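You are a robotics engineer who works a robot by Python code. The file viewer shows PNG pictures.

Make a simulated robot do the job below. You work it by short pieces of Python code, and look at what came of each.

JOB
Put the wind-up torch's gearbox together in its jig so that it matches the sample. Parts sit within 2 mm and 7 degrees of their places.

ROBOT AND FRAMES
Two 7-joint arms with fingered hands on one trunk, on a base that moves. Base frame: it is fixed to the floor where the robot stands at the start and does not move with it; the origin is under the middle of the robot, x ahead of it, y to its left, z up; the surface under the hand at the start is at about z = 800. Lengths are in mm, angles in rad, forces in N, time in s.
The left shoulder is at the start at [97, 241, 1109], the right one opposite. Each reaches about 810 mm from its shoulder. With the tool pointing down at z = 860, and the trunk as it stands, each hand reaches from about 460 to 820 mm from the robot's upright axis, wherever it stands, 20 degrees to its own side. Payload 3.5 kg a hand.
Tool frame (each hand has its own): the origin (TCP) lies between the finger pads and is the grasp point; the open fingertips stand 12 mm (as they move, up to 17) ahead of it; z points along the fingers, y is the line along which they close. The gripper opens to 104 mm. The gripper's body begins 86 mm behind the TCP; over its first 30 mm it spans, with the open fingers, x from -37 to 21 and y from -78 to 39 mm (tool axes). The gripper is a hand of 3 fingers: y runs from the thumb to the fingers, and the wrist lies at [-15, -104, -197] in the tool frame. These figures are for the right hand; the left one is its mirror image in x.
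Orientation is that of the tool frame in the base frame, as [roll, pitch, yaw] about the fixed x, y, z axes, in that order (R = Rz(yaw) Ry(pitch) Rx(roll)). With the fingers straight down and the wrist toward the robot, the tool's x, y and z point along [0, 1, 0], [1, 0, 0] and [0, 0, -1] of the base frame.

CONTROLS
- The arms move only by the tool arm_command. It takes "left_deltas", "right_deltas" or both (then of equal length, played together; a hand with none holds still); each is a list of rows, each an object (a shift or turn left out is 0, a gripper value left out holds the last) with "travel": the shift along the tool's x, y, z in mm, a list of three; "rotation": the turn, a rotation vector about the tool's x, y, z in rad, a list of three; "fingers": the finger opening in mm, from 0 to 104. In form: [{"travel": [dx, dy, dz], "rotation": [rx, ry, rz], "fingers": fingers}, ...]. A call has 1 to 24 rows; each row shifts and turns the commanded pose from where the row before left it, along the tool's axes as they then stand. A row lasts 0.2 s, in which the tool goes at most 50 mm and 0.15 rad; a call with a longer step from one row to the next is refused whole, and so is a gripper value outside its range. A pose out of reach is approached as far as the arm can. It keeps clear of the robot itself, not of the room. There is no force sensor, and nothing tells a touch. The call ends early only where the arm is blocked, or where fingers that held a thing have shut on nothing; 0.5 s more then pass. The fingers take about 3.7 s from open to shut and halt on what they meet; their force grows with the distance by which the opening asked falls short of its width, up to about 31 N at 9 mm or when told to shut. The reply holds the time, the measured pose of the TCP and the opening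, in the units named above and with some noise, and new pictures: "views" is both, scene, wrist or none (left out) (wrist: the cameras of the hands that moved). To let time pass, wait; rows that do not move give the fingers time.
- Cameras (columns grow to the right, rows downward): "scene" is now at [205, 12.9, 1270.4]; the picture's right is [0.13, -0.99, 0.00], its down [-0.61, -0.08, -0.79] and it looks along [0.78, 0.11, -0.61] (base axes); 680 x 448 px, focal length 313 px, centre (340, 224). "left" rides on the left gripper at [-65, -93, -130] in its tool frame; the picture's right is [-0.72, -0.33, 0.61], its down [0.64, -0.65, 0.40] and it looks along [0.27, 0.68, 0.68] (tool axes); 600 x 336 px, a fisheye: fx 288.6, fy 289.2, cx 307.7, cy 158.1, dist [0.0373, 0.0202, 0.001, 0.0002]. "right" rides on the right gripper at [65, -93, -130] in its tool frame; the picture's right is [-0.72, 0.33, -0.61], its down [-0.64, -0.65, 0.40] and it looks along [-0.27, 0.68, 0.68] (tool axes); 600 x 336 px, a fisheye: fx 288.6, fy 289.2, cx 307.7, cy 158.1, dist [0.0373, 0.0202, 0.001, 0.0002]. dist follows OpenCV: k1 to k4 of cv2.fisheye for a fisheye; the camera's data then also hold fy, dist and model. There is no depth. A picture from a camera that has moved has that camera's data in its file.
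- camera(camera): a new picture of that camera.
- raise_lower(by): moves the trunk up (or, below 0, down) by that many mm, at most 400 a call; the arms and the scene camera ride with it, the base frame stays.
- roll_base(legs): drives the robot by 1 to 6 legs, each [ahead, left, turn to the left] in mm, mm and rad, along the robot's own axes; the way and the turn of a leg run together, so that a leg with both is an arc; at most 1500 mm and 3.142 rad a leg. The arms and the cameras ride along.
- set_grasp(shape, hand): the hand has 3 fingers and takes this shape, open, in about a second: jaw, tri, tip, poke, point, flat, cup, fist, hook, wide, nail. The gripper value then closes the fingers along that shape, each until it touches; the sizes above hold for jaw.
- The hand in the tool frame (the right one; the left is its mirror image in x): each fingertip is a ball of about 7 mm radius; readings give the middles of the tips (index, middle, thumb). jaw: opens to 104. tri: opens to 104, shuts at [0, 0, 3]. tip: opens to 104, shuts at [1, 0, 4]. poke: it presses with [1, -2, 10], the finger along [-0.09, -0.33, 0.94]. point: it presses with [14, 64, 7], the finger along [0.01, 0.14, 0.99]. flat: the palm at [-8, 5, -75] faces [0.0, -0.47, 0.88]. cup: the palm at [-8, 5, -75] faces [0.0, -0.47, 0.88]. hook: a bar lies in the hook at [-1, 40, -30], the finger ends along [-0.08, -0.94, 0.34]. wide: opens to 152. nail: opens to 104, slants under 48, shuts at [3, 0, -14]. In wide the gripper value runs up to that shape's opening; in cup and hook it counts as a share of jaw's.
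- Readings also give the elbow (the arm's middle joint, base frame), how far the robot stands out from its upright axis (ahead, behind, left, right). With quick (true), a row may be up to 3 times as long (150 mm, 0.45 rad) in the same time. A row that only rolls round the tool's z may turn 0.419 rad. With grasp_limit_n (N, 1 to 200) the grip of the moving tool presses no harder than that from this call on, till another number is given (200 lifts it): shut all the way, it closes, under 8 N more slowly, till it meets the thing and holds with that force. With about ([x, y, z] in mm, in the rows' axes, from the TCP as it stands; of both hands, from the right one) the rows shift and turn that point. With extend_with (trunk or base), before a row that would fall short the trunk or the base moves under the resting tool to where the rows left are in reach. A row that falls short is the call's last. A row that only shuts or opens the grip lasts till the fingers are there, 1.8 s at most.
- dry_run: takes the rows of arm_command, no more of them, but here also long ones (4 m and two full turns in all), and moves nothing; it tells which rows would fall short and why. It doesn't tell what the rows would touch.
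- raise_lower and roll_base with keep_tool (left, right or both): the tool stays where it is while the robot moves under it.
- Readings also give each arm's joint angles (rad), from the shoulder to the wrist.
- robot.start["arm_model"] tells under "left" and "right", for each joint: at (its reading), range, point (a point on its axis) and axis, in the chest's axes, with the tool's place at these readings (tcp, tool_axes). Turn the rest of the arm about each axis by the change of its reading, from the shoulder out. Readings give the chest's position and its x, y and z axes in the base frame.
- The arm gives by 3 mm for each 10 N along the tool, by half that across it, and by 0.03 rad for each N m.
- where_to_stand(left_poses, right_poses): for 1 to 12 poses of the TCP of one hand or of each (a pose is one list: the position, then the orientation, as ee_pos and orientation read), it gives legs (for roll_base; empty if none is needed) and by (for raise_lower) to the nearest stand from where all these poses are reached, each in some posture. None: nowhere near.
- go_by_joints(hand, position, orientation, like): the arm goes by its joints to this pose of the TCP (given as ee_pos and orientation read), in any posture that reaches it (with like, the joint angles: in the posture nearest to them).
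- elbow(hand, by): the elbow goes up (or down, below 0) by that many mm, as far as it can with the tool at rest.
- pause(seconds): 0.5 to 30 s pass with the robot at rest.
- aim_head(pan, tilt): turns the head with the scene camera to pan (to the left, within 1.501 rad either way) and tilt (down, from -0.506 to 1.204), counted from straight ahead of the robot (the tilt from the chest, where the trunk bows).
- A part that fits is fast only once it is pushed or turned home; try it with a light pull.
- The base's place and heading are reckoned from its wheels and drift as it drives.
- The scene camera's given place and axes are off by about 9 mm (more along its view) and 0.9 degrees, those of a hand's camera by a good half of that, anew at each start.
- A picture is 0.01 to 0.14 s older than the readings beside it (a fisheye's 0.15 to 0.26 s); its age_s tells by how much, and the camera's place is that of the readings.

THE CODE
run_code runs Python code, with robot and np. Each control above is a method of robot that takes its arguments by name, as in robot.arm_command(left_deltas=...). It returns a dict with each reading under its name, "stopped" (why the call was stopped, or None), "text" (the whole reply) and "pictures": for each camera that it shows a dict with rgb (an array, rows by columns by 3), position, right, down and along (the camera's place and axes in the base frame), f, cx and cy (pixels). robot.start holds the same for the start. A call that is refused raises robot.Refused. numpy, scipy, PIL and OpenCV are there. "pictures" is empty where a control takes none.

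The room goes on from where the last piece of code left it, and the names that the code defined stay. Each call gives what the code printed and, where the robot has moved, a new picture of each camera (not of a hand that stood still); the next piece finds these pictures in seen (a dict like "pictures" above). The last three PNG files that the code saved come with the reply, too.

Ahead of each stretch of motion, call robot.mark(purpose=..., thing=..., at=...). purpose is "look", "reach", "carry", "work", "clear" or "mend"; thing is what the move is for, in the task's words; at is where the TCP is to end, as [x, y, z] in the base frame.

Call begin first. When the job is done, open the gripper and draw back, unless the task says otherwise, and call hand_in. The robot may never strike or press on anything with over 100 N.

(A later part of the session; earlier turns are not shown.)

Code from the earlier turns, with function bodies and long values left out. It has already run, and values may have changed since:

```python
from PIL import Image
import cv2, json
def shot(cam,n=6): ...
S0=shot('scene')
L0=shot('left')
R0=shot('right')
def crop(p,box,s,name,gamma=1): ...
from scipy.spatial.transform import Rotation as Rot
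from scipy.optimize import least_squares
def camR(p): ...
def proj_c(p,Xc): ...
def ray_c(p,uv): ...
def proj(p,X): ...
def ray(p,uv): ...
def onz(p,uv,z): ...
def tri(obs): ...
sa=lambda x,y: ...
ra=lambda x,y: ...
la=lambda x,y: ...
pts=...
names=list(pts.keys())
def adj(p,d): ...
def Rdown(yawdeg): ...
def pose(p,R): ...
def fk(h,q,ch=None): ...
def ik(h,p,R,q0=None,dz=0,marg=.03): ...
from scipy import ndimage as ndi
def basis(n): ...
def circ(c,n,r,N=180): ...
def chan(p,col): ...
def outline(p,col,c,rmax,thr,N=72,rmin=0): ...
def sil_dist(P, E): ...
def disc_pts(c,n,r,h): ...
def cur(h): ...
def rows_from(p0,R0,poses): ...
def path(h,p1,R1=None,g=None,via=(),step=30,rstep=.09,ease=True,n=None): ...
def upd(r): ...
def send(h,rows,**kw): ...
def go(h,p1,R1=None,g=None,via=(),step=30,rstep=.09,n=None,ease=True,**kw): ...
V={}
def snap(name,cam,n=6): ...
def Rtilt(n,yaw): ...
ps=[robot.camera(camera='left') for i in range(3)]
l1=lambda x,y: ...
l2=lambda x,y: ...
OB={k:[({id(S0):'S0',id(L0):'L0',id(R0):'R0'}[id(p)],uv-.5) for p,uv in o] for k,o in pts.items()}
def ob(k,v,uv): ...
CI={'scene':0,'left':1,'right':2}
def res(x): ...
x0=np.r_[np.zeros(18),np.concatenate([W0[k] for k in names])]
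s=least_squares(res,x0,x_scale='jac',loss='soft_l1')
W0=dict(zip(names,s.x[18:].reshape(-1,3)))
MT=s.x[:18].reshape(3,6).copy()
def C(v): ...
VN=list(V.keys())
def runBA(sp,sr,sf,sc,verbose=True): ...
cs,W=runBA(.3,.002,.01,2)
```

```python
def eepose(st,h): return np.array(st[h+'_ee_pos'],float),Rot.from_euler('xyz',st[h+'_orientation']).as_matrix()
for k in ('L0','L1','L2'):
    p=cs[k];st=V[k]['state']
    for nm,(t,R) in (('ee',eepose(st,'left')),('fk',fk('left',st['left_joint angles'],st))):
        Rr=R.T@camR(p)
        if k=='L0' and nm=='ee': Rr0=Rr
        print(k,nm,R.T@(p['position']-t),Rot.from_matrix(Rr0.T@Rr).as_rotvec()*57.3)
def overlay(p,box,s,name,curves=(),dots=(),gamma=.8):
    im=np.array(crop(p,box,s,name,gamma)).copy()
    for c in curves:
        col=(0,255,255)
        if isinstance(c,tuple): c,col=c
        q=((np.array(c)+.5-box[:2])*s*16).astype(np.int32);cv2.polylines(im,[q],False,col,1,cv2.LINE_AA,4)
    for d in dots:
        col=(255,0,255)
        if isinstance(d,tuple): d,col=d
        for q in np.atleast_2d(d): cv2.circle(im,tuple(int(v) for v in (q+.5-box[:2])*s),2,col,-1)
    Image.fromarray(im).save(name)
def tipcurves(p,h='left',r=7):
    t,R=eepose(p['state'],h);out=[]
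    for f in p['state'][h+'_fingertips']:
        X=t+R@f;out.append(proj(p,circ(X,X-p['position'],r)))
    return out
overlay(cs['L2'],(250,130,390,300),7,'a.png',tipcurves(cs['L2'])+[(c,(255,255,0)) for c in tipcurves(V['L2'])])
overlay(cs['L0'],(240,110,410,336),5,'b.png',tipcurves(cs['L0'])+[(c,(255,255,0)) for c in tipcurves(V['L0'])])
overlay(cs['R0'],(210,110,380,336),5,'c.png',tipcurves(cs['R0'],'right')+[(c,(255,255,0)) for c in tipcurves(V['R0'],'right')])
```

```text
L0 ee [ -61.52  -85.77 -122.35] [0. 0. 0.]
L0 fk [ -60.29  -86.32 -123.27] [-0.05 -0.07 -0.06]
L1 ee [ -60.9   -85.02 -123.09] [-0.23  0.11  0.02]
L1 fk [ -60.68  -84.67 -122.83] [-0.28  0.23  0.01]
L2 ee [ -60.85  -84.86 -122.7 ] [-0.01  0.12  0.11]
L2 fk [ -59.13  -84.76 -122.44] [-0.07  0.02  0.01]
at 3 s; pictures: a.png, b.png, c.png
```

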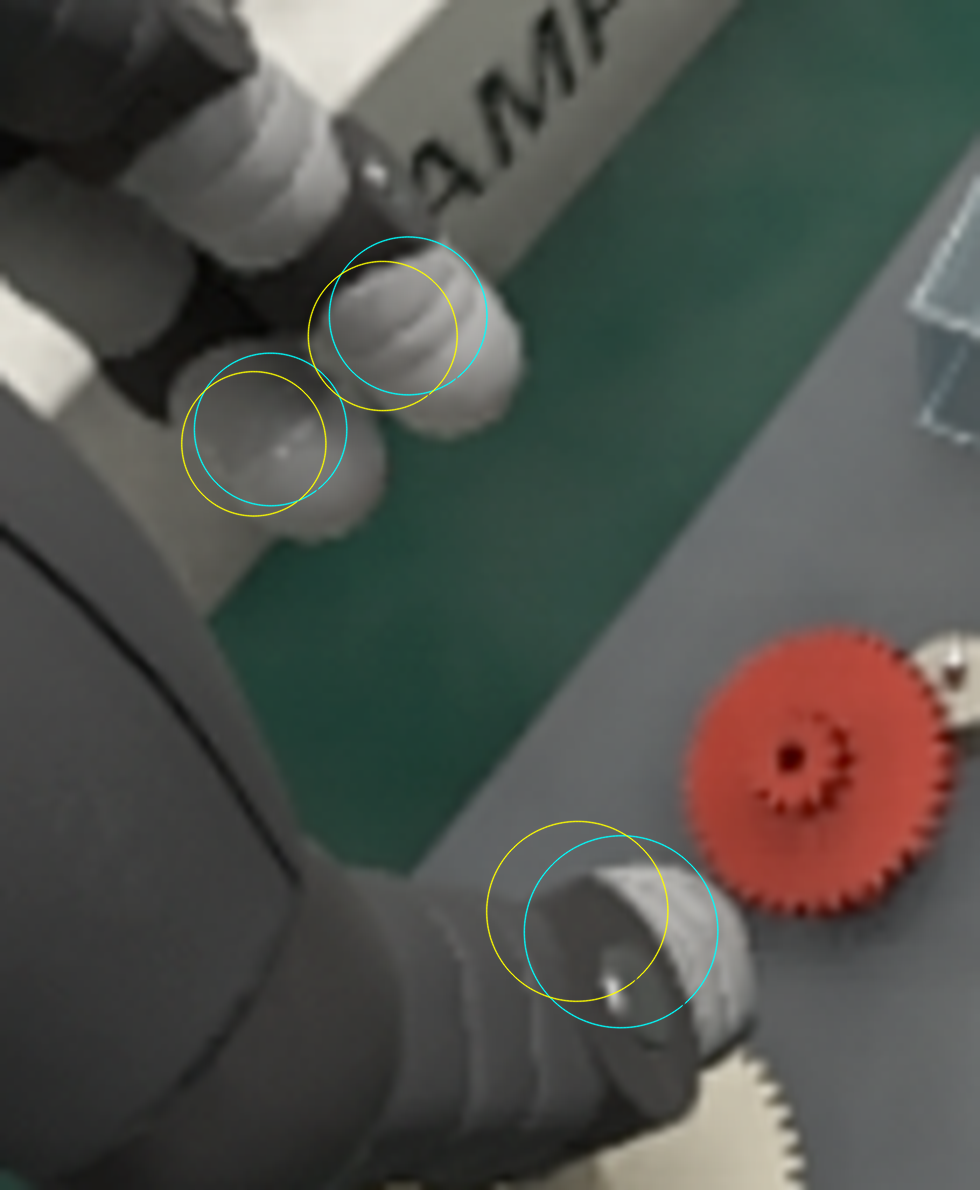

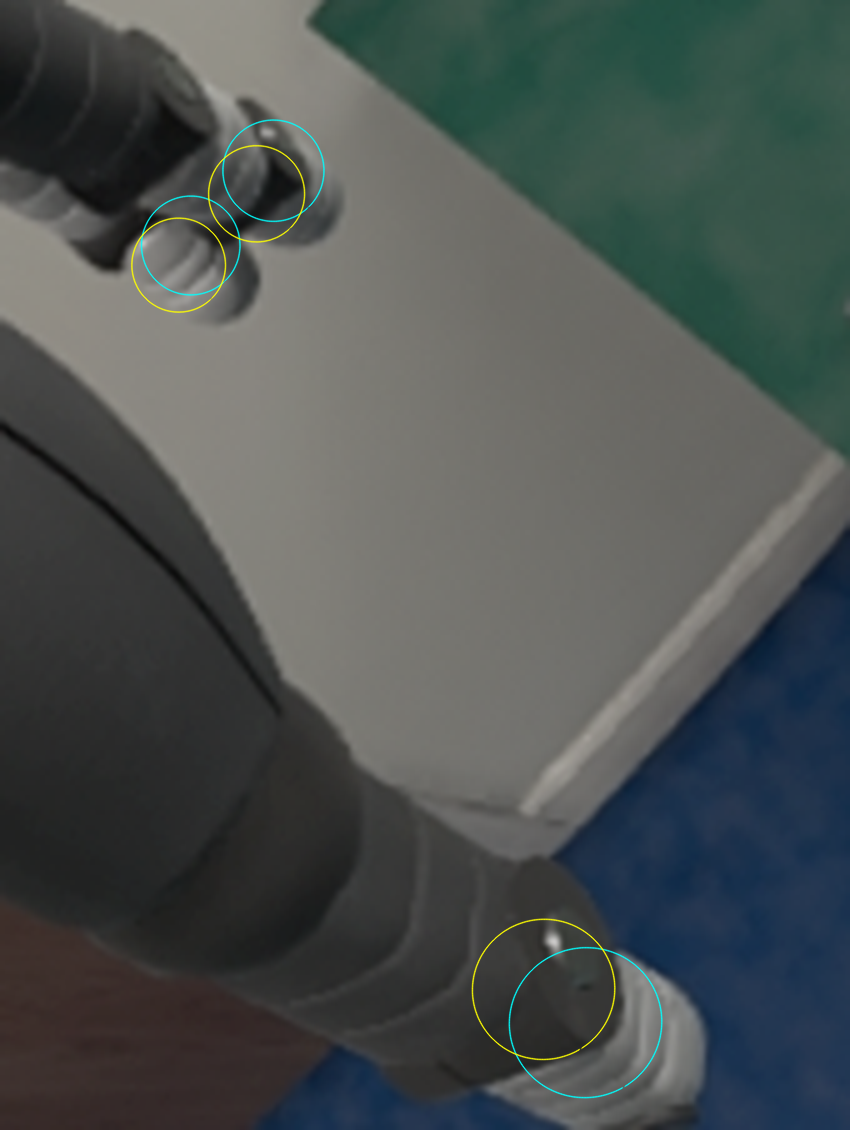

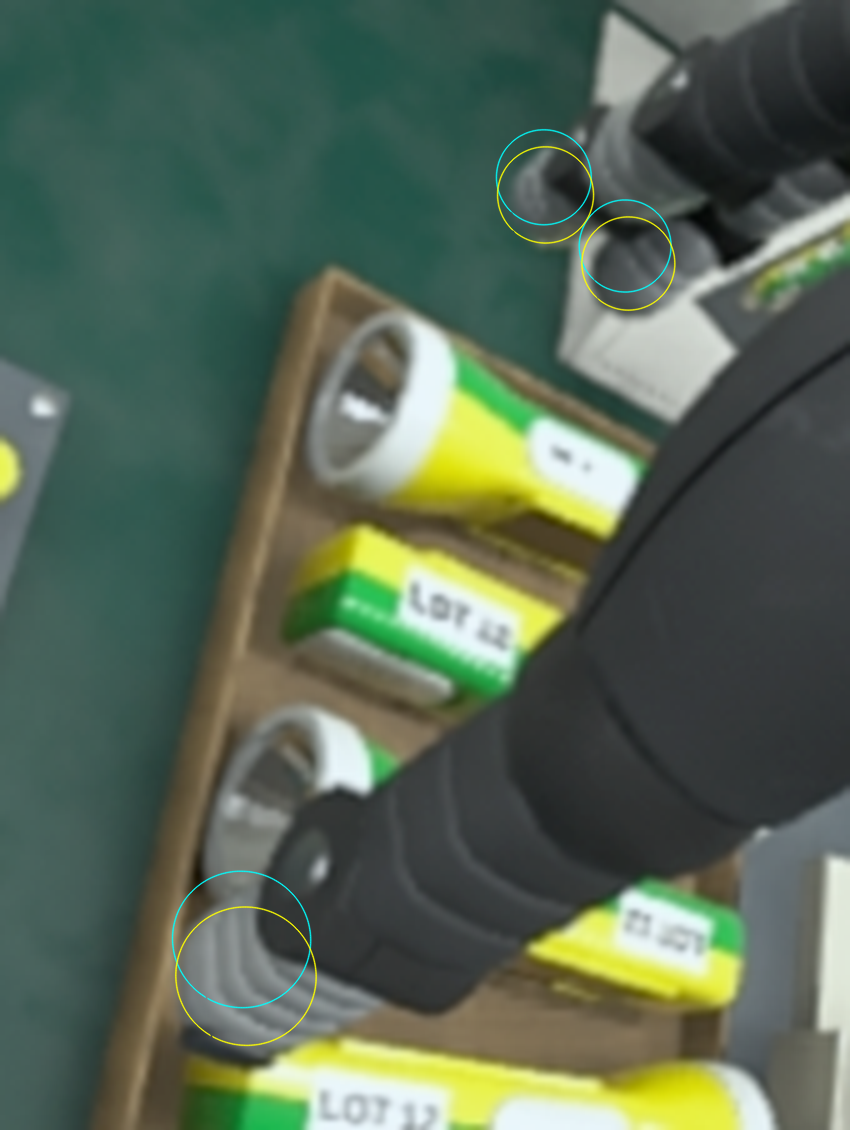

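```python
snap('S2','scene');snap('R2','right')
print(V['S2']['position'],V['S2']['along'],V['R2']['position'],V['R2']['along'])
def grid(items,name,cols=2):
    ims=[crop(p,b,s,'tmp.png',g) for p,b,s,g in items];w=max(i.width for i in ims);h=max(i.height for i in ims)
    G=Image.new('RGB',(w*cols,h*((len(ims)+cols-1)//cols)))
    for i,im in enumerate(ims): G.paste(im,((i%cols)*w,(i//cols)*h))
    import os;os.remove('tmp.png');G.save(name)
grid([(V['S2'],(255,240,315,300),10,.7),(V['S0'],(70,160,130,220),10,.7),(V['S0'],(0,230,60,290),10,.7),(V['S0'],(465,160,555,250),6.667,.7)],'a.png')
grid([(V['L1'],(265,150,325,210),10,.7),(V['L1'],(315,250,375,310),10,.7),(V['L2'],(270,155,330,215),10,.7),(V['L2'],(315,240,375,300),10,.7)],'b.png')
a=V['L0']['rgb'];b=V['R0']['rgb'][:,::-1]
crop(np.r_[a[70:,:420],b[70:,:420]],(0,0,420,532),2.3,'c.png',.6)
```

```text
[ 204.5   12.8 1271.2] [ 0.78  0.11 -0.61] [ 467.7  -67.  1171.6] [ 0.68 -0.27 -0.68]
at 3 s; pictures: a.png, b.png, c.png
```

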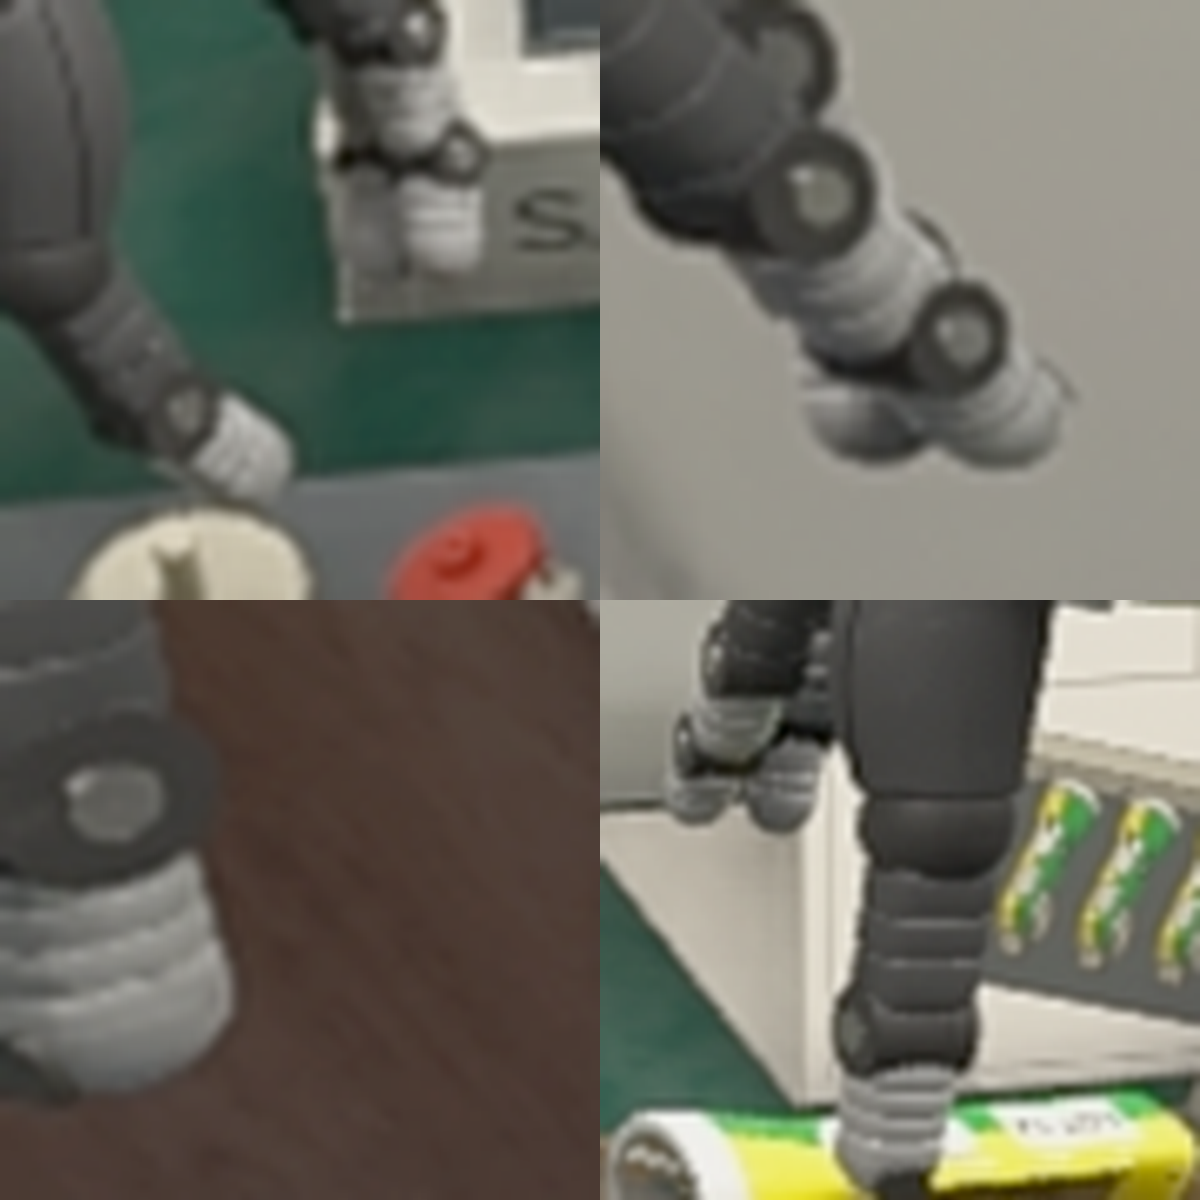

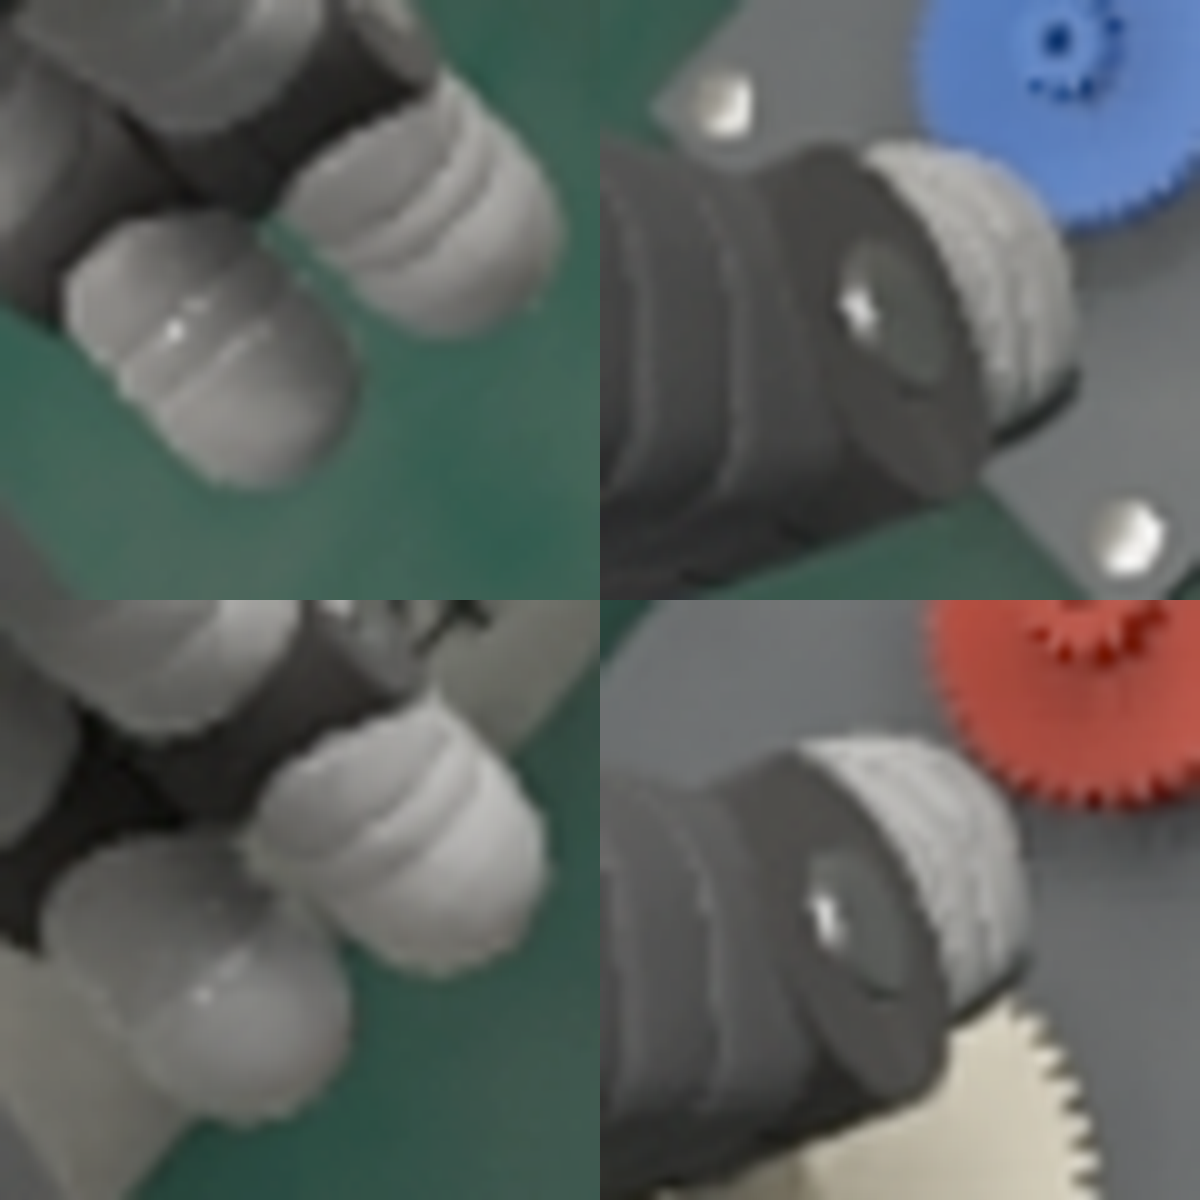

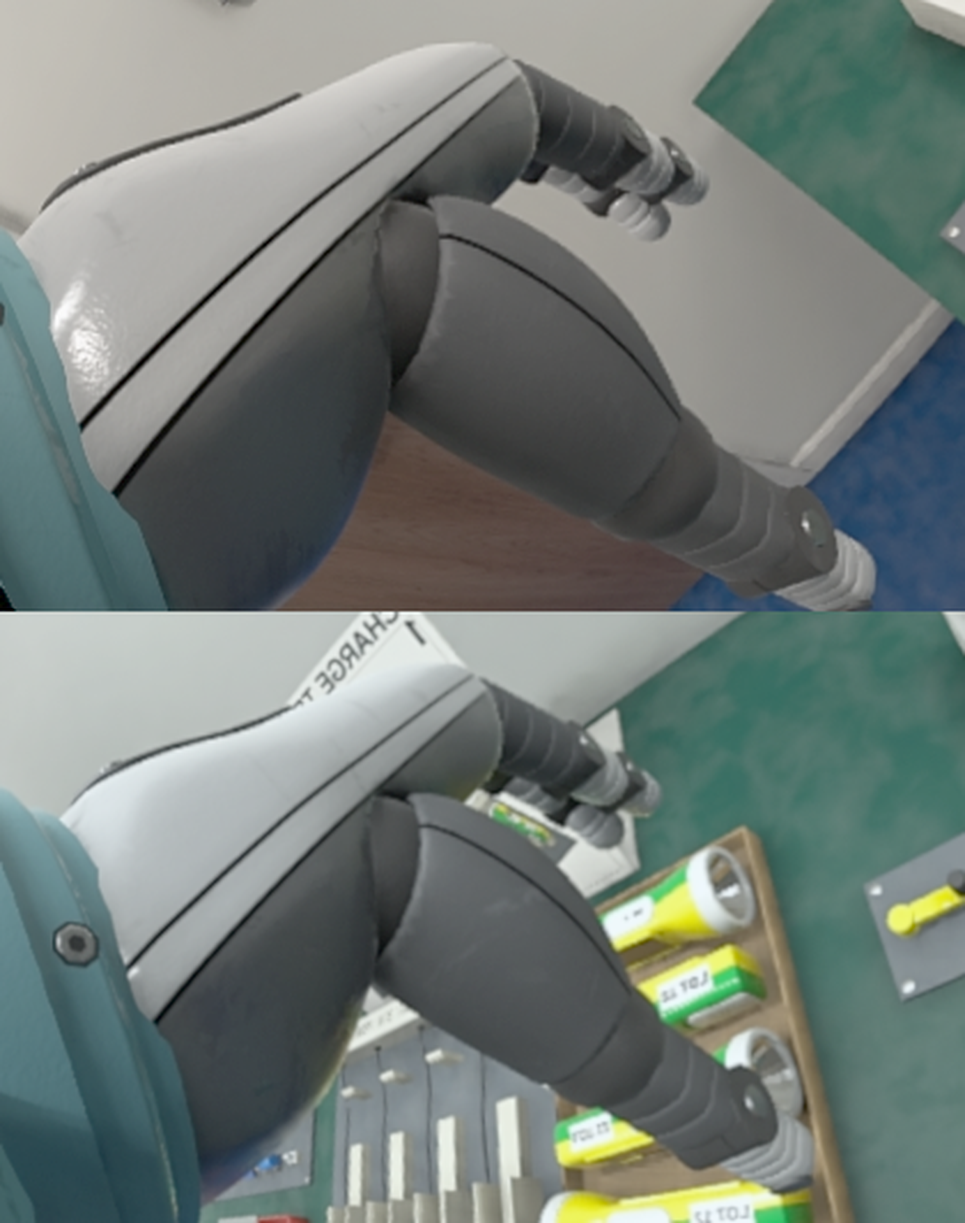

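```python
g_=lambda o,s,x,y:np.array([o[0]+x/s-.5,o[1]+y/s-.5])
FT=[('L1','left',[g_((265,150),10,455,232),g_((265,150),10,255,385),g_((315,250),10,330,293)]),
('L2','left',[g_((270,155),10,437,268),g_((270,155),10,245,415),g_((315,240),10,282,283)]),
('L0','left',[g_((240,110),5,294,197),g_((240,110),5,212,276),g_((240,110),5,624,1045)]),
('R0','right',[g_((210,110),5,556,190),g_((210,110),5,630,265),g_((210,110),5,248,985)]),
('S2','left',[g_((255,240),10,443,237),g_((255,240),10,375,245),g_((255,240),10,252,460)]),
('S0','left',[g_((70,160),10,400,415),g_((70,160),10,268,410),g_((0,230),10,120,410)]),
('S0','right',[g_((465,160),6.667,97,193),g_((465,160),6.667,180,200),g_((465,160),6.667,290,545)])]
def shift(a,b,box):
    A=a['rgbf'].mean(2)[box[1]:box[3],box[0]:box[2]].astype(np.float32);B=b['rgbf'].mean(2)[box[1]:box[3],box[0]:box[2]].astype(np.float32)
    return cv2.findTransformECC(A,B,np.eye(2,3,dtype=np.float32),cv2.MOTION_TRANSLATION,(3,100,1e-6),None,1)[1][:,2]
dS=shift(S0,V['S2'],(280,320,410,400));dR=shift(R0,V['R2'],(0,100,230,300));print(dS,dR)
for k in names:
    for v,uv in list(OB[k]):
        if v=='S0':OB[k].append(('S2',uv+dS))
        if v=='R0':OB[k].append(('R2',uv+dR))
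for a,b in(('S0','S2'),('R0','R2')): print(proj(V[b],W['pin2'])-proj(V[a],W['pin2']))
def nomtips(h,w):
    s=1 if h=='right' else -1
    return np.array([[6*s,w/2+7,3.7],[-11*s,w/2+7.2,4],[0,-w/2-7.8,3-w/104]])
def camtool(h):
    ts=[];Rs=[]
    for k,p in V.items():
        if p['cam']==h:
            t,R=eepose(p['state'],h);ts.append(R.T@(p['position']-t));Rs.append(R.T@camR(p));q=p
    q={k:v for k,v in q.items()};q['position']=np.mean(ts,0);q['right'],q['down'],q['along']=Rot.from_matrix(np.array(Rs)).mean().as_matrix().T;return q
def runBA(sp=.4,sr=.002):
    VN=[v for v in V if any(vv==v for k in OB for vv,_ in OB[k])];names=list(OB);nv=len(VN);CT={h:camtool(h) for h in('left','right')}
    idx={v:([i for i,k in enumerate(names) for vv,uv in OB[k] if vv==v],np.array([uv for k in names for vv,uv in OB[k] if vv==v])) for v in VN}
    def cams_(x): return {k:adj(adj(V[k],x[6*CI[V[k]['cam']]:][:6]),x[24+6*i:][:6]) for i,k in enumerate(VN)}
    def ct_(x,h):
        q=adj(CT[h],x[6*CI[h]:][:6]);q['position']=q['position']+x[15+3*CI[h]:][:3];return q
    def ftres(x,cs):
        r=[]
        for v,h,uv in FT:
            st=V[v]['state'];T=nomtips(h,st[h+'_gripper_width'])
            if V[v]['cam']==h: r.append(proj(ct_(x,h),T)-uv)
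            else: t,R=eepose(st,h);r.append(proj(cs[v],t+(T-x[15+3*CI[h]:][:3])@R.T)-uv)
        return np.array(r)
    def res(x):
        cs=cams_(x);X=x[24+6*nv:].reshape(-1,3); r=[]
        for v in VN: r.append(((proj(cs[v],X[idx[v][0]])-idx[v][1])/.25).ravel())
        r+=[ftres(x,cs).ravel()/1.,x[0:3]/[6,6,12],x[3:6]/.012,x[6:9]/[4,4,8],x[9:12]/.008,x[12:15]/[4,4,8],x[15:18]/.008,x[18:24]/1.,(x[24:24+6*nv].reshape(-1,6)/([sp]*3+[sr]*3)).ravel()]
        r.append((X[:4,2]-X[:4,2].mean())/.1); r.append((X[4:8,2]-X[4:8,2].mean())/.1)
        return np.concatenate(r)
    x0=np.r_[np.zeros(24+6*nv),np.concatenate([W0[k] for k in names])]
    s=least_squares(res,x0,x_scale='jac',loss='soft_l1',f_scale=2);print('cost',s.cost)
    print(s.x[:18].reshape(3,6)*[1,1,1,57.3,57.3,57.3]);print(s.x[18:24]);print(VN);print(s.x[24:24+6*nv].reshape(-1,6)*[1,1,1,57.3,57.3,57.3])
    cs=cams_(s.x);print(ftres(s.x,cs).reshape(-1,6))
    return cs,dict(zip(names,s.x[24+6*nv:].reshape(-1,3))),{h:ct_(s.x,h) for h in CT},s.x[:18].reshape(3,6)
OB['shub']=[o for o in OB['shub'] if o[0]!='L2']
cs,W,CT,MT=runBA()
for k in W: print(k,W[k])
print({h:CT[h]['position'] for h in CT})
```

```text
[0.02 0.09] [-0.09  0.02]
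[[-0.01 -0.  ]]
[[-0.05 -0.05]]
cost 74.28238597112116
[[-1.17 -3.95  4.47  0.26 -0.53  0.4 ]
 [-4.6  -2.68  8.77 -0.6  -0.07  0.  ]
 [ 0.62 -1.24 -2.7  -0.22 -0.1  -0.33]]
[-0.39 -0.22 -1.64  0.81  0.67  1.16]
['L0', 'R0', 'S0', 'L1', 'L2', 'S2', 'R2']
[[-0.18 -0.2   0.11 -0.02 -0.2  -0.03]
 [ 0.02 -0.07 -0.11  0.03 -0.01 -0.02]
 [-0.02 -0.08 -0.25  0.   -0.01  0.  ]
 [-0.09  0.82 -0.13 -0.14  0.02 -0.03]
 [-0.09 -0.03 -0.08  0.02  0.04  0.08]
 [ 0.02  0.06  0.25  0.01 -0.01  0.01]
 [-0.03 -0.1  -0.04  0.03 -0.01 -0.02]]
[[-0.79 -0.97  1.11 -0.45 -0.05  0.57]
 [-0.04 -1.27  0.47 -0.   -0.82 -1.  ]
 [ 0.59  1.11  0.44  0.6   0.58 -0.09]
 [-0.3   1.33  0.54  1.02 -0.05 -1.15]
 [-0.34  0.24 -0.2  -0.06 -1.46  0.13]
 [-0.59  0.06  0.24 -0.23 -1.78 -0.77]
 [-0.46 -0.28 -0.53 -0.5  -1.19  0.08]]
sFL [565.76 293.85 803.03]
sNL [501.32 277.47 803.04]
sFR [ 667.26 -112.11  803.06]
sNR [ 602.67 -128.05  802.99]
jFL [493.49 140.57 802.99]
jNL [413.07 120.24 802.99]
jFR [531.84 -11.52 802.96]
jNR [451.67 -31.2  803.01]
hole [608.52  11.35 827.56]
red [578.11 145.23 816.01]
redstand [573.83 126.64 812.69]
cream [557.86 189.79 834.66]
blue [541.99 253.45 821.31]
pin1 [468.22  71.7  820.99]
pin2 [473.23  50.54 825.48]
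pin3 [479.68  26.04 832.42]
mot [463.6   89.82 817.07]
crankhub [ 632.13 -106.46  822.68]
knob [622.51 -67.58 836.43]
shub [724.25  74.99 891.53]
sknob [755.28  48.73 905.3 ]
{'left': array([ -62.74,  -84.05, -128.18]), 'right': array([  65.62,  -93.58, -132.81])}
at 3 s; pictures: none, as the robot has not moved
```

```python
def T3(**kw):
    f={'S0':sa,'L0':la,'R0':ra,'L1':l1,'L2':l2}
    X,r=tri([(cs[v],f[v](*xy)-.5) for v,xy in kw.items()]);return X,np.abs(r).max()
Q=dict(pFR=T3(S0=(843,612),L1=(904,327),L2=(912,522),R0=(425,866),L0=(944,256)),pFL=T3(S0=(395,658),L1=(627,790),L2=(633,1145),L0=(692,685)),pNL=T3(S0=(389,925),L1=(932,1004),L0=(1001,861)),pNR=T3(S0=(911,862),R0=(293,1170)),
bFR=T3(S0=(786,665),L1=(938,414),L2=(968,622),R0=(312,886),L0=(977,335)),bFL=T3(S0=(470,698),L1=(752,745),L2=(802,1070)),bNR=T3(S0=(814,803),L2=(1169,708),R0=(232,1057)),bNL=T3(S0=(473,843),L1=(926,858),L0=(980,728)),
tFR=T3(L1=(749,11),L2=(691,182),R0=(895,756)),tNR=T3(L1=(941,58),L2=(899,238),R0=(829,955)),tFL=T3(L1=(70,912),L0=(147,858),S0=(92,467)),tNL=T3(L1=(241,1094),L0=(344,1004),S0=(54,629)),
cFR=T3(L1=(634,145),L2=(586,297),R0=(620,584),S0=(830,371)),cNR=T3(L1=(787,176),L2=(774,340),R0=(566,733),S0=(872,462)),cFL=T3(L1=(492,407),L2=(422,606),R0=(293,443),S0=(563,417)),cNL=T3(L1=(659,465),L2=(665,692),R0=(210,582),S0=(586,516)),
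cbNL=T3(L1=(662,505),L2=(648,746),R0=(218,617),S0=(588,552)),
kNL=T3(L1=(187,462),R0=(243,176),S0=(390,293),L0=(245,399)),kNR=T3(L1=(475,98),L2=(400,231),R0=(660,420),S0=(775,258)),kFL=T3(L1=(25,370),R0=(402,42),S0=(396,167)),kbNL=T3(L1=(240,535),S0=(401,368),L0=(277,485)),
scFL=T3(L1=(77,251),R0=(474,49),S0=(474,131)),scNR=T3(L1=(383,50),L2=(294,153),R0=(676,305)),scNL=T3(L1=(183,291),R0=(383,135),S0=(478,204)),sbNL=T3(L1=(211,338),R0=(376,190),S0=(483,251)))
for k,(X,e) in Q.items(): print(k,X,e)
```

```text
pFR [539.24 -16.06 803.34] 0.4
pFL [497.76 148.73 803.99] 0.6
pNL [405.34 125.11 803.05] 0.5
pNR [447.03 -39.76 803.43] 0.0
bFR [512.34   4.77 805.88] 0.3
bFL [483.95 116.81 806.65] 0.5
bNR [460.92  -7.79 806.51] 0.4
bNL [432.54 103.84 807.14] 0.2
tFR [ 674.83 -115.94  803.61] 0.1
tNR [ 598.8  -135.52  802.52] 0.4
tFL [570.4  301.51 803.71] 0.1
tNL [493.38 281.39 803.37] 0.7
cFR [643.28  -6.22 827.57] 0.5
cNR [593.08 -24.93 827.83] 0.4
cFL [603.02 102.78 827.02] 1.1
cNL [552.15  84.49 828.35] 0.9
cbNL [552.37  84.28 805.39] 0.5
kNL [646.18 185.29 847.48] 0.9
kNR [689.27  21.12 847.17] 0.7
kFL [734.58 208.03 846.23] 0.6
kbNL [648.04 187.37 799.56] 0.9
scFL [728.93 165.84 876.41] 0.3
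scNR [706.26  39.86 876.08] 0.3
scNL [677.5  151.73 875.13] 0.4
sbNL [678.47 152.06 848.54] 1.0
at 3 s; pictures: none, as the robot has not moved
```

```python
def Rz(a): return Rot.from_euler('z',a).as_matrix()
M=dict(jx=472.3,jy=54.5,ja=np.radians(14.2),pw=47.6,pl=85.,pz=803.2,bx=0.,by=0.,bw=26.5,bl=57.7,bz=806.4,
 tx=584.4,ty=82.8,ta=np.radians(14.1),tw=39.5,tl=215.,tz=803.2,
 mu=0.,mv=36.3,mz=809.,mr=12.5,v1=17.6,v2=-4.1,v3=-29.4,u1=0.,u2=0.,u3=0.,z1=812.,z2=816.5,z3=821.,br=3.7,
 cx=597.9,cy=39.,ca=np.radians(20.3),cw=26.8,cl=58.2,cz=827.7,cb=804.5,hv=-29.6,hr=5.,
 kx=712.,ky=114.5,ka=np.radians(14.6),kw=45.6,kl=85.,kz=847.,e0=0.,e1=0.,e2=0.)
def JW(m,P): return np.array(P,float)@Rz(m['ja']).T+[m['jx'],m['jy'],0]
def seg(a,b,n,m=.04): return np.array(a,float)+np.linspace(m,1-m,n)[:,None]*(np.array(b,float)-a)
def rect(w,l,z,n,x=0,y=0,m=.04):
    c=[(x+w,y-l,z),(x+w,y+l,z),(x-w,y+l,z),(x-w,y-l,z)]  # counter-clockwise: F,L,N,R
    return [seg(c[i],c[(i+1)%4],n if i%2==0 else max(6,int(n*w/l)),m) for i in range(4)]
def curves(m):
    o={}
    for s,P in zip('FLNR',rect(m['pw'],m['pl'],m['pz'],40)): o['plate'+s]=JW(m,P)
    for s,P in zip('FLNR',rect(m['bw'],m['bl'],m['bz'],40,m['bx'],m['by'])): o['base'+s]=JW(m,P)
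    for s,P in zip('FLNR',rect(m['tw'],m['tl'],m['tz'],70,m=.02)): o['strip'+s]=P@Rz(m['ta']).T+[m['tx'],m['ty'],0]
    for s,P in zip('FLNR',rect(m['kw'],m['kl'],m['kz'],30)): o['block'+s]=P@Rz(m['ka']).T+[m['kx'],m['ky'],0]
    for s,P in zip('FLNR',rect(m['cw'],m['cl'],m['cz'],40,m=.06)): o['cover'+s]=P@Rz(m['ca']).T+[m['cx'],m['cy'],0]
    o['coverH']=circ([0,m['hv'],m['cz']],[0,0,1],m['hr'],16)@Rz(m['ca']).T+[m['cx'],m['cy'],0]
    o['motorO']=JW(m,circ([m['mu'],m['mv'],m['mz']],[0,0,1],m['mr'],40))
    for i in '123':
        o['bossb'+i]=JW(m,circ([m['u'+i],m['v'+i],m['bz']],[0,0,1],m['br'],20))
        o['bosst'+i]=JW(m,circ([m['u'+i],m['v'+i],m['z'+i]],[0,0,1],m['br'],20))
    return o
# kind: polarity (+1: darker outward), facing rule, min contrast
KIND=dict(plate=(1,None,25),base=(-1,'far',25),strip=(1,'far',8),block=(1,None,12),cover=(0,None,12),motor=(1,None,25),bossb=(-1,'near',5),bosst=(1,'near',5))
def handmask(p):
    H,Wd=p['rgb'].shape[:2];mk=np.zeros((H,Wd),np.uint8)
    if p['cam']!='scene':
        h=p['cam'];T=proj(CT[h],nomtips(h,p['state'][h+'_gripper_width']));fx=(lambda q:q) if h=='left' else (lambda q:(615-q[0],q[1]))
        cv2.fillPoly(mk,[np.array([fx(q) for q in [(0,150),(120,100),(220,80),(245,120),(250,175),(310,250),(290,336),(0,336)]],np.int32)],1)
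        I=lambda q:tuple(int(v) for v in q)
        for t,b,r in ((T[0],(235,110),21),(T[1],(230,140),17),(T[2],(270,280),27)): cv2.line(mk,I(t),I(fx(b)),1,2*r)
    for P in p.get('occ',[]): cv2.fillPoly(mk,[cv2.convexHull(np.array(P,np.int32))],1)
    return mk
def measure(p,cam,cv,rng=2.5,kind=KIND):
    if 'spl' not in p: p['spl']=ndi.spline_filter(ndi.gaussian_filter(p['rgbf']@[.4,.4,.2],.4))
    mk=handmask(p);H,Wd=mk.shape;out={};ts=np.arange(-rng-1,rng+1.01,.1)
    for k,P in cv.items():
        if any(k.startswith(s) for s in p.get('skip',[])) or k=='blockF': continue
        pol,face,thr=kind[k[:5]];T=np.gradient(P,axis=0);O=np.cross(T,[0,0,1]);O/=np.linalg.norm(O,axis=1)[:,None]
        q=proj(cam,P);t=proj(cam,P+T*.01)-q;n=np.c_[t[:,1],-t[:,0]];n/=np.linalg.norm(n,axis=1)[:,None]
        n*=np.sign(((proj(cam,P+O*.1)-q)*n).sum(1))[:,None]
        d=cam['position']-P;d/=np.linalg.norm(d,axis=1)[:,None];fc=(d*O).sum(1)
        ok=(q[:,0]>4)&(q[:,0]<Wd-5)&(q[:,1]>4)&(q[:,1]<H-5)&(-d@cam['along']>.2)
        if face=='far': ok&=fc<.03
        if face=='near': ok&=fc>.25
        ok[ok]&=mk[q[ok,1].astype(int),q[ok,0].astype(int)]==0
        I=np.where(ok)[0]
        if len(I)<3: continue
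        S=q[I,None]+ts[None,:,None]*n[I,None];v=ndi.map_coordinates(p['spl'],[S[...,1],S[...,0]],prefilter=False,mode='nearest')
        if pol: g=np.zeros_like(v);g[:,7:-7]=pol*(v[:,:-14]-v[:,14:])
        else: g=np.zeros_like(v);g[:,12:-12]=2*v[:,12:-12]-v[:,:-24]-v[:,24:]
        g[:,:10]=0;g[:,-10:]=0;j=g.argmax(1);gm=g.max(1);good=(gm>max(thr,.45*np.percentile(gm,75)))&(j>12)&(j<len(ts)-13)
        if good.sum()>=3: out[k]=(I[good],(q[I]+ts[j][:,None]*n[I])[good],n[I][good],pol)
    return out
def eres(cam,cv,ms,bias):
    if not ms: return np.zeros(0)
    P=np.concatenate([cv[k][I] for k,(I,e,n,pol) in ms.items()]);e=np.concatenate([v[1]-v[2]*v[3]*bias for v in ms.values()]);n=np.concatenate([v[2] for v in ms.values()])
    return ((proj(cam,P)-e)*n).sum(1)
def lite(p): return {k:p[k] for k in('position','right','down','along','f','fy','cx','cy','dist','model') if k in p}
def diffpose(a,b): return np.r_[camR(a).T@(b['position']-a['position']),Rot.from_matrix(camR(a).T@camR(b)).as_rotvec()]
MT0=MT.copy()
def fullfit(VN,its=(2.5,1.5),fixed=()):
    global MT
    keys=[k for k in M if k not in fixed];nk=len(keys);base={v:lite(V[v]) for v in VN};m0=np.array([M[k] for k in keys])
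    x=np.r_[m0,MT.ravel(),np.concatenate([diffpose(adj(base[v],MT[CI[V[v]['cam']]]),cs[v]) for v in VN])]
    def unp(x): return {**M,**dict(zip(keys,x[:nk]))},{v:adj(adj(base[v],x[nk+6*CI[V[v]['cam']]:][:6]),x[nk+18+6*i:][:6]) for i,v in enumerate(VN)}
    for rng in its:
        m,cc=unp(x);cv=curves(m);MS={v:measure(V[v],cc[v],cv,rng) for v in VN}
        def f(x):
            m,cc=unp(x);cv=curves(m)
            return np.concatenate([eres(cc[v],cv,MS[v],m['e%d'%CI[V[v]['cam']]])/.3 for v in VN]+[(x[:nk]-m0)/5,((x[nk:nk+18].reshape(3,6)-MT0)/([1]*3+[.003]*3)).ravel(),(x[nk+18:].reshape(-1,6)/([.3]*3+[.0015]*3)).ravel()])
        s=least_squares(f,x,x_scale='jac',loss='soft_l1',max_nfev=15);x=s.x
    m,cc=unp(x);M.update(m);MT=x[nk:nk+18].reshape(3,6);cv=curves(M)
    for i,v in enumerate(VN):
        cs[v]={**V[v],**cc[v]};V[v]['ms']=MS[v];r=eres(cc[v],cv,MS[v],m['e%d'%CI[V[v]['cam']]]);print(v,len(r),'mad %.3f'%np.median(abs(r)),x[nk+18+6*i:][:6]*[1,1,1,57.3,57.3,57.3])
    print({k:round(float(v*(57.296 if k[1]=='a' else 1)),2) for k,v in M.items()});print(MT*[1,1,1,57.3,57.3,57.3])
def showfit(v,box,s,name,extra=(),gamma=.8):
    overlay(V[v],box,s,name,[proj(cs[v],P) for P in curves(M).values()]+[(proj(cs[v],P),(255,255,0)) for P in extra],[m[1] for m in V[v]['ms'].values()],gamma)
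import time;t0=time.time()
for v in('S0','R0','L0'):V[v]['skip']=['boss']
fullfit(['S0','R0','L0','L1','L2']);print(time.time()-t0)
showfit('L2',(260,0,600,336),3.5,'a.png');showfit('L1',(300,0,600,336),3.5,'b.png')
```

```text
Traceback (most recent call last):
  File "code16", line 84, in <module>
    fullfit(['S0','R0','L0','L1','L2']);print(time.time()-t0)
    ~~~~~~~^^^^^^^^^^^^^^^^^^^^^^^^^^^^
  File "code16", line 71, in fullfit
    m,cc=unp(x);cv=curves(m);MS={v:measure(V[v],cc[v],cv,rng) for v in VN}
                                   ~~~~~~~^^^^^^^^^^^^^^^^^^^
  File "code16", line 42, in measure
    pol,face,thr=kind[k[:5]];T=np.gradient(P,axis=0);O=np.cross(T,[0,0,1]);O/=np.linalg.norm(O,axis=1)[:,None]
                 ~~~~^^^^^^^
KeyError: 'baseF'
at 3 s; pictures: none, as the robot has not moved
```

```python
for s_ in 'FLNR': KIND['base'+s_]=KIND['base']
t0=time.time()
fullfit(['S0','R0','L0','L1','L2']);print(time.time()-t0)
showfit('L2',(260,0,600,336),3.5,'a.png');showfit('L1',(300,0,600,336),3.5,'b.png')
```

```text
Traceback (most recent call last):
  File "code17", line 4, in <module>
    fullfit(['S0','R0','L0','L1','L2']);print(time.time()-t0)
    ~~~~~~~^^^^^^^^^^^^^^^^^^^^^^^^^^^^
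  File "code16", line 75, in fullfit
    s=least_squares(f,x,x_scale='jac',loss='soft_l1',max_nfev=15);x=s.x
  File "code16", line 74, in f
    return np.concatenate([eres(cc[v],cv,MS[v],m['e%d'%CI[V[v]['cam']]])/.3 for v in VN]+[(x[:nk]-m0)/5,((x[nk:nk+18].reshape(3,6)-MT0)/([1]*3+[.003]*3)).ravel(),(x[nk+18:].reshape(-1,6)/([.3]*3+[.0015]*3)).ravel()])
                           ~~~~^^^^^^^^^^^^^^^^^^^^^^^^^^^^^^^^^^^^^^^^^
  File "code16", line 60, in eres
    P=np.concatenate([cv[k][I] for k,(I,e,n,pol) in ms.items()]);e=np.concatenate([v[1]-v[2]*v[3]*bias for v in ms.values()]);n=np.concatenate([v[2] for v in ms.values()])
                      ~~~~~^^^
IndexError: index 15 is out of bounds for axis 0 with size 15
at 3 s; pictures: none, as the robot has not moved
```

```python
def rect(w,l,z,n,x=0,y=0,m=.04):
    c=[(x+w,y-l,z),(x+w,y+l,z),(x-w,y+l,z),(x-w,y-l,z)]
    return [seg(c[i],c[(i+1)%4],n if i%2==0 else 20,m if i%2==0 else max(m,.08)) for i in range(4)]
t0=time.time()
fullfit(['S0','R0','L0','L1','L2']);print(time.time()-t0)
showfit('L2',(260,0,600,336),3.5,'a.png');showfit('L1',(300,0,600,336),3.5,'b.png')
```

```text
S0 484 mad 0.101 [ 0.01 -0.   -0.04  0.    0.   -0.02]
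R0 403 mad 0.073 [ 0.04  0.08 -0.02  0.04  0.01  0.01]
L0 403 mad 0.075 [ 0.05 -0.14  0.28  0.04 -0.08 -0.01]
L1 473 mad 0.083 [-0.03  0.74 -0.1  -0.08  0.08 -0.02]
L2 400 mad 0.088 [-0.06 -0.19 -0.04 -0.01  0.01 -0.01]
{'jx': 473.01, 'jy': 54.0, 'ja': 14.24, 'pw': 47.89, 'pl': 85.22, 'pz': 801.72, 'bx': -0.02, 'by': -0.01, 'bw': 27.77, 'bl': 58.84, 'bz': 805.5, 'tx': 585.4, 'ty': 82.3, 'ta': 14.24, 'tw': 40.25, 'tl': 216.17, 'tz': 801.36, 'mu': 0.04, 'mv': 36.27, 'mz': 811.27, 'mr': 12.12, 'v1': 18.31, 'v2': -4.23, 'v3': -30.13, 'u1': 0.4, 'u2': -0.01, 'u3': -0.02, 'z1': 812.41, 'z2': 815.47, 'z3': 820.01, 'br': 3.26, 'cx': 599.15, 'cy': 38.97, 'ca': 20.47, 'cw': 27.09, 'cl': 58.25, 'cz': 826.28, 'cb': 804.5, 'hv': -29.95, 'hr': 5.28, 'kx': 712.25, 'ky': 114.7, 'ka': 14.17, 'kw': 45.01, 'kl': 85.31, 'kz': 845.4, 'e0': 0.25, 'e1': 0.12, 'e2': 0.17}
[[-1.1  -3.98  3.94  0.26 -0.52  0.33]
 [-5.09 -2.75  9.82 -0.76 -0.04 -0.16]
 [ 1.18  0.28 -2.89  0.06 -0.06 -0.3 ]]
4.488200664520264
at 3 s; pictures: a.png, b.png
```

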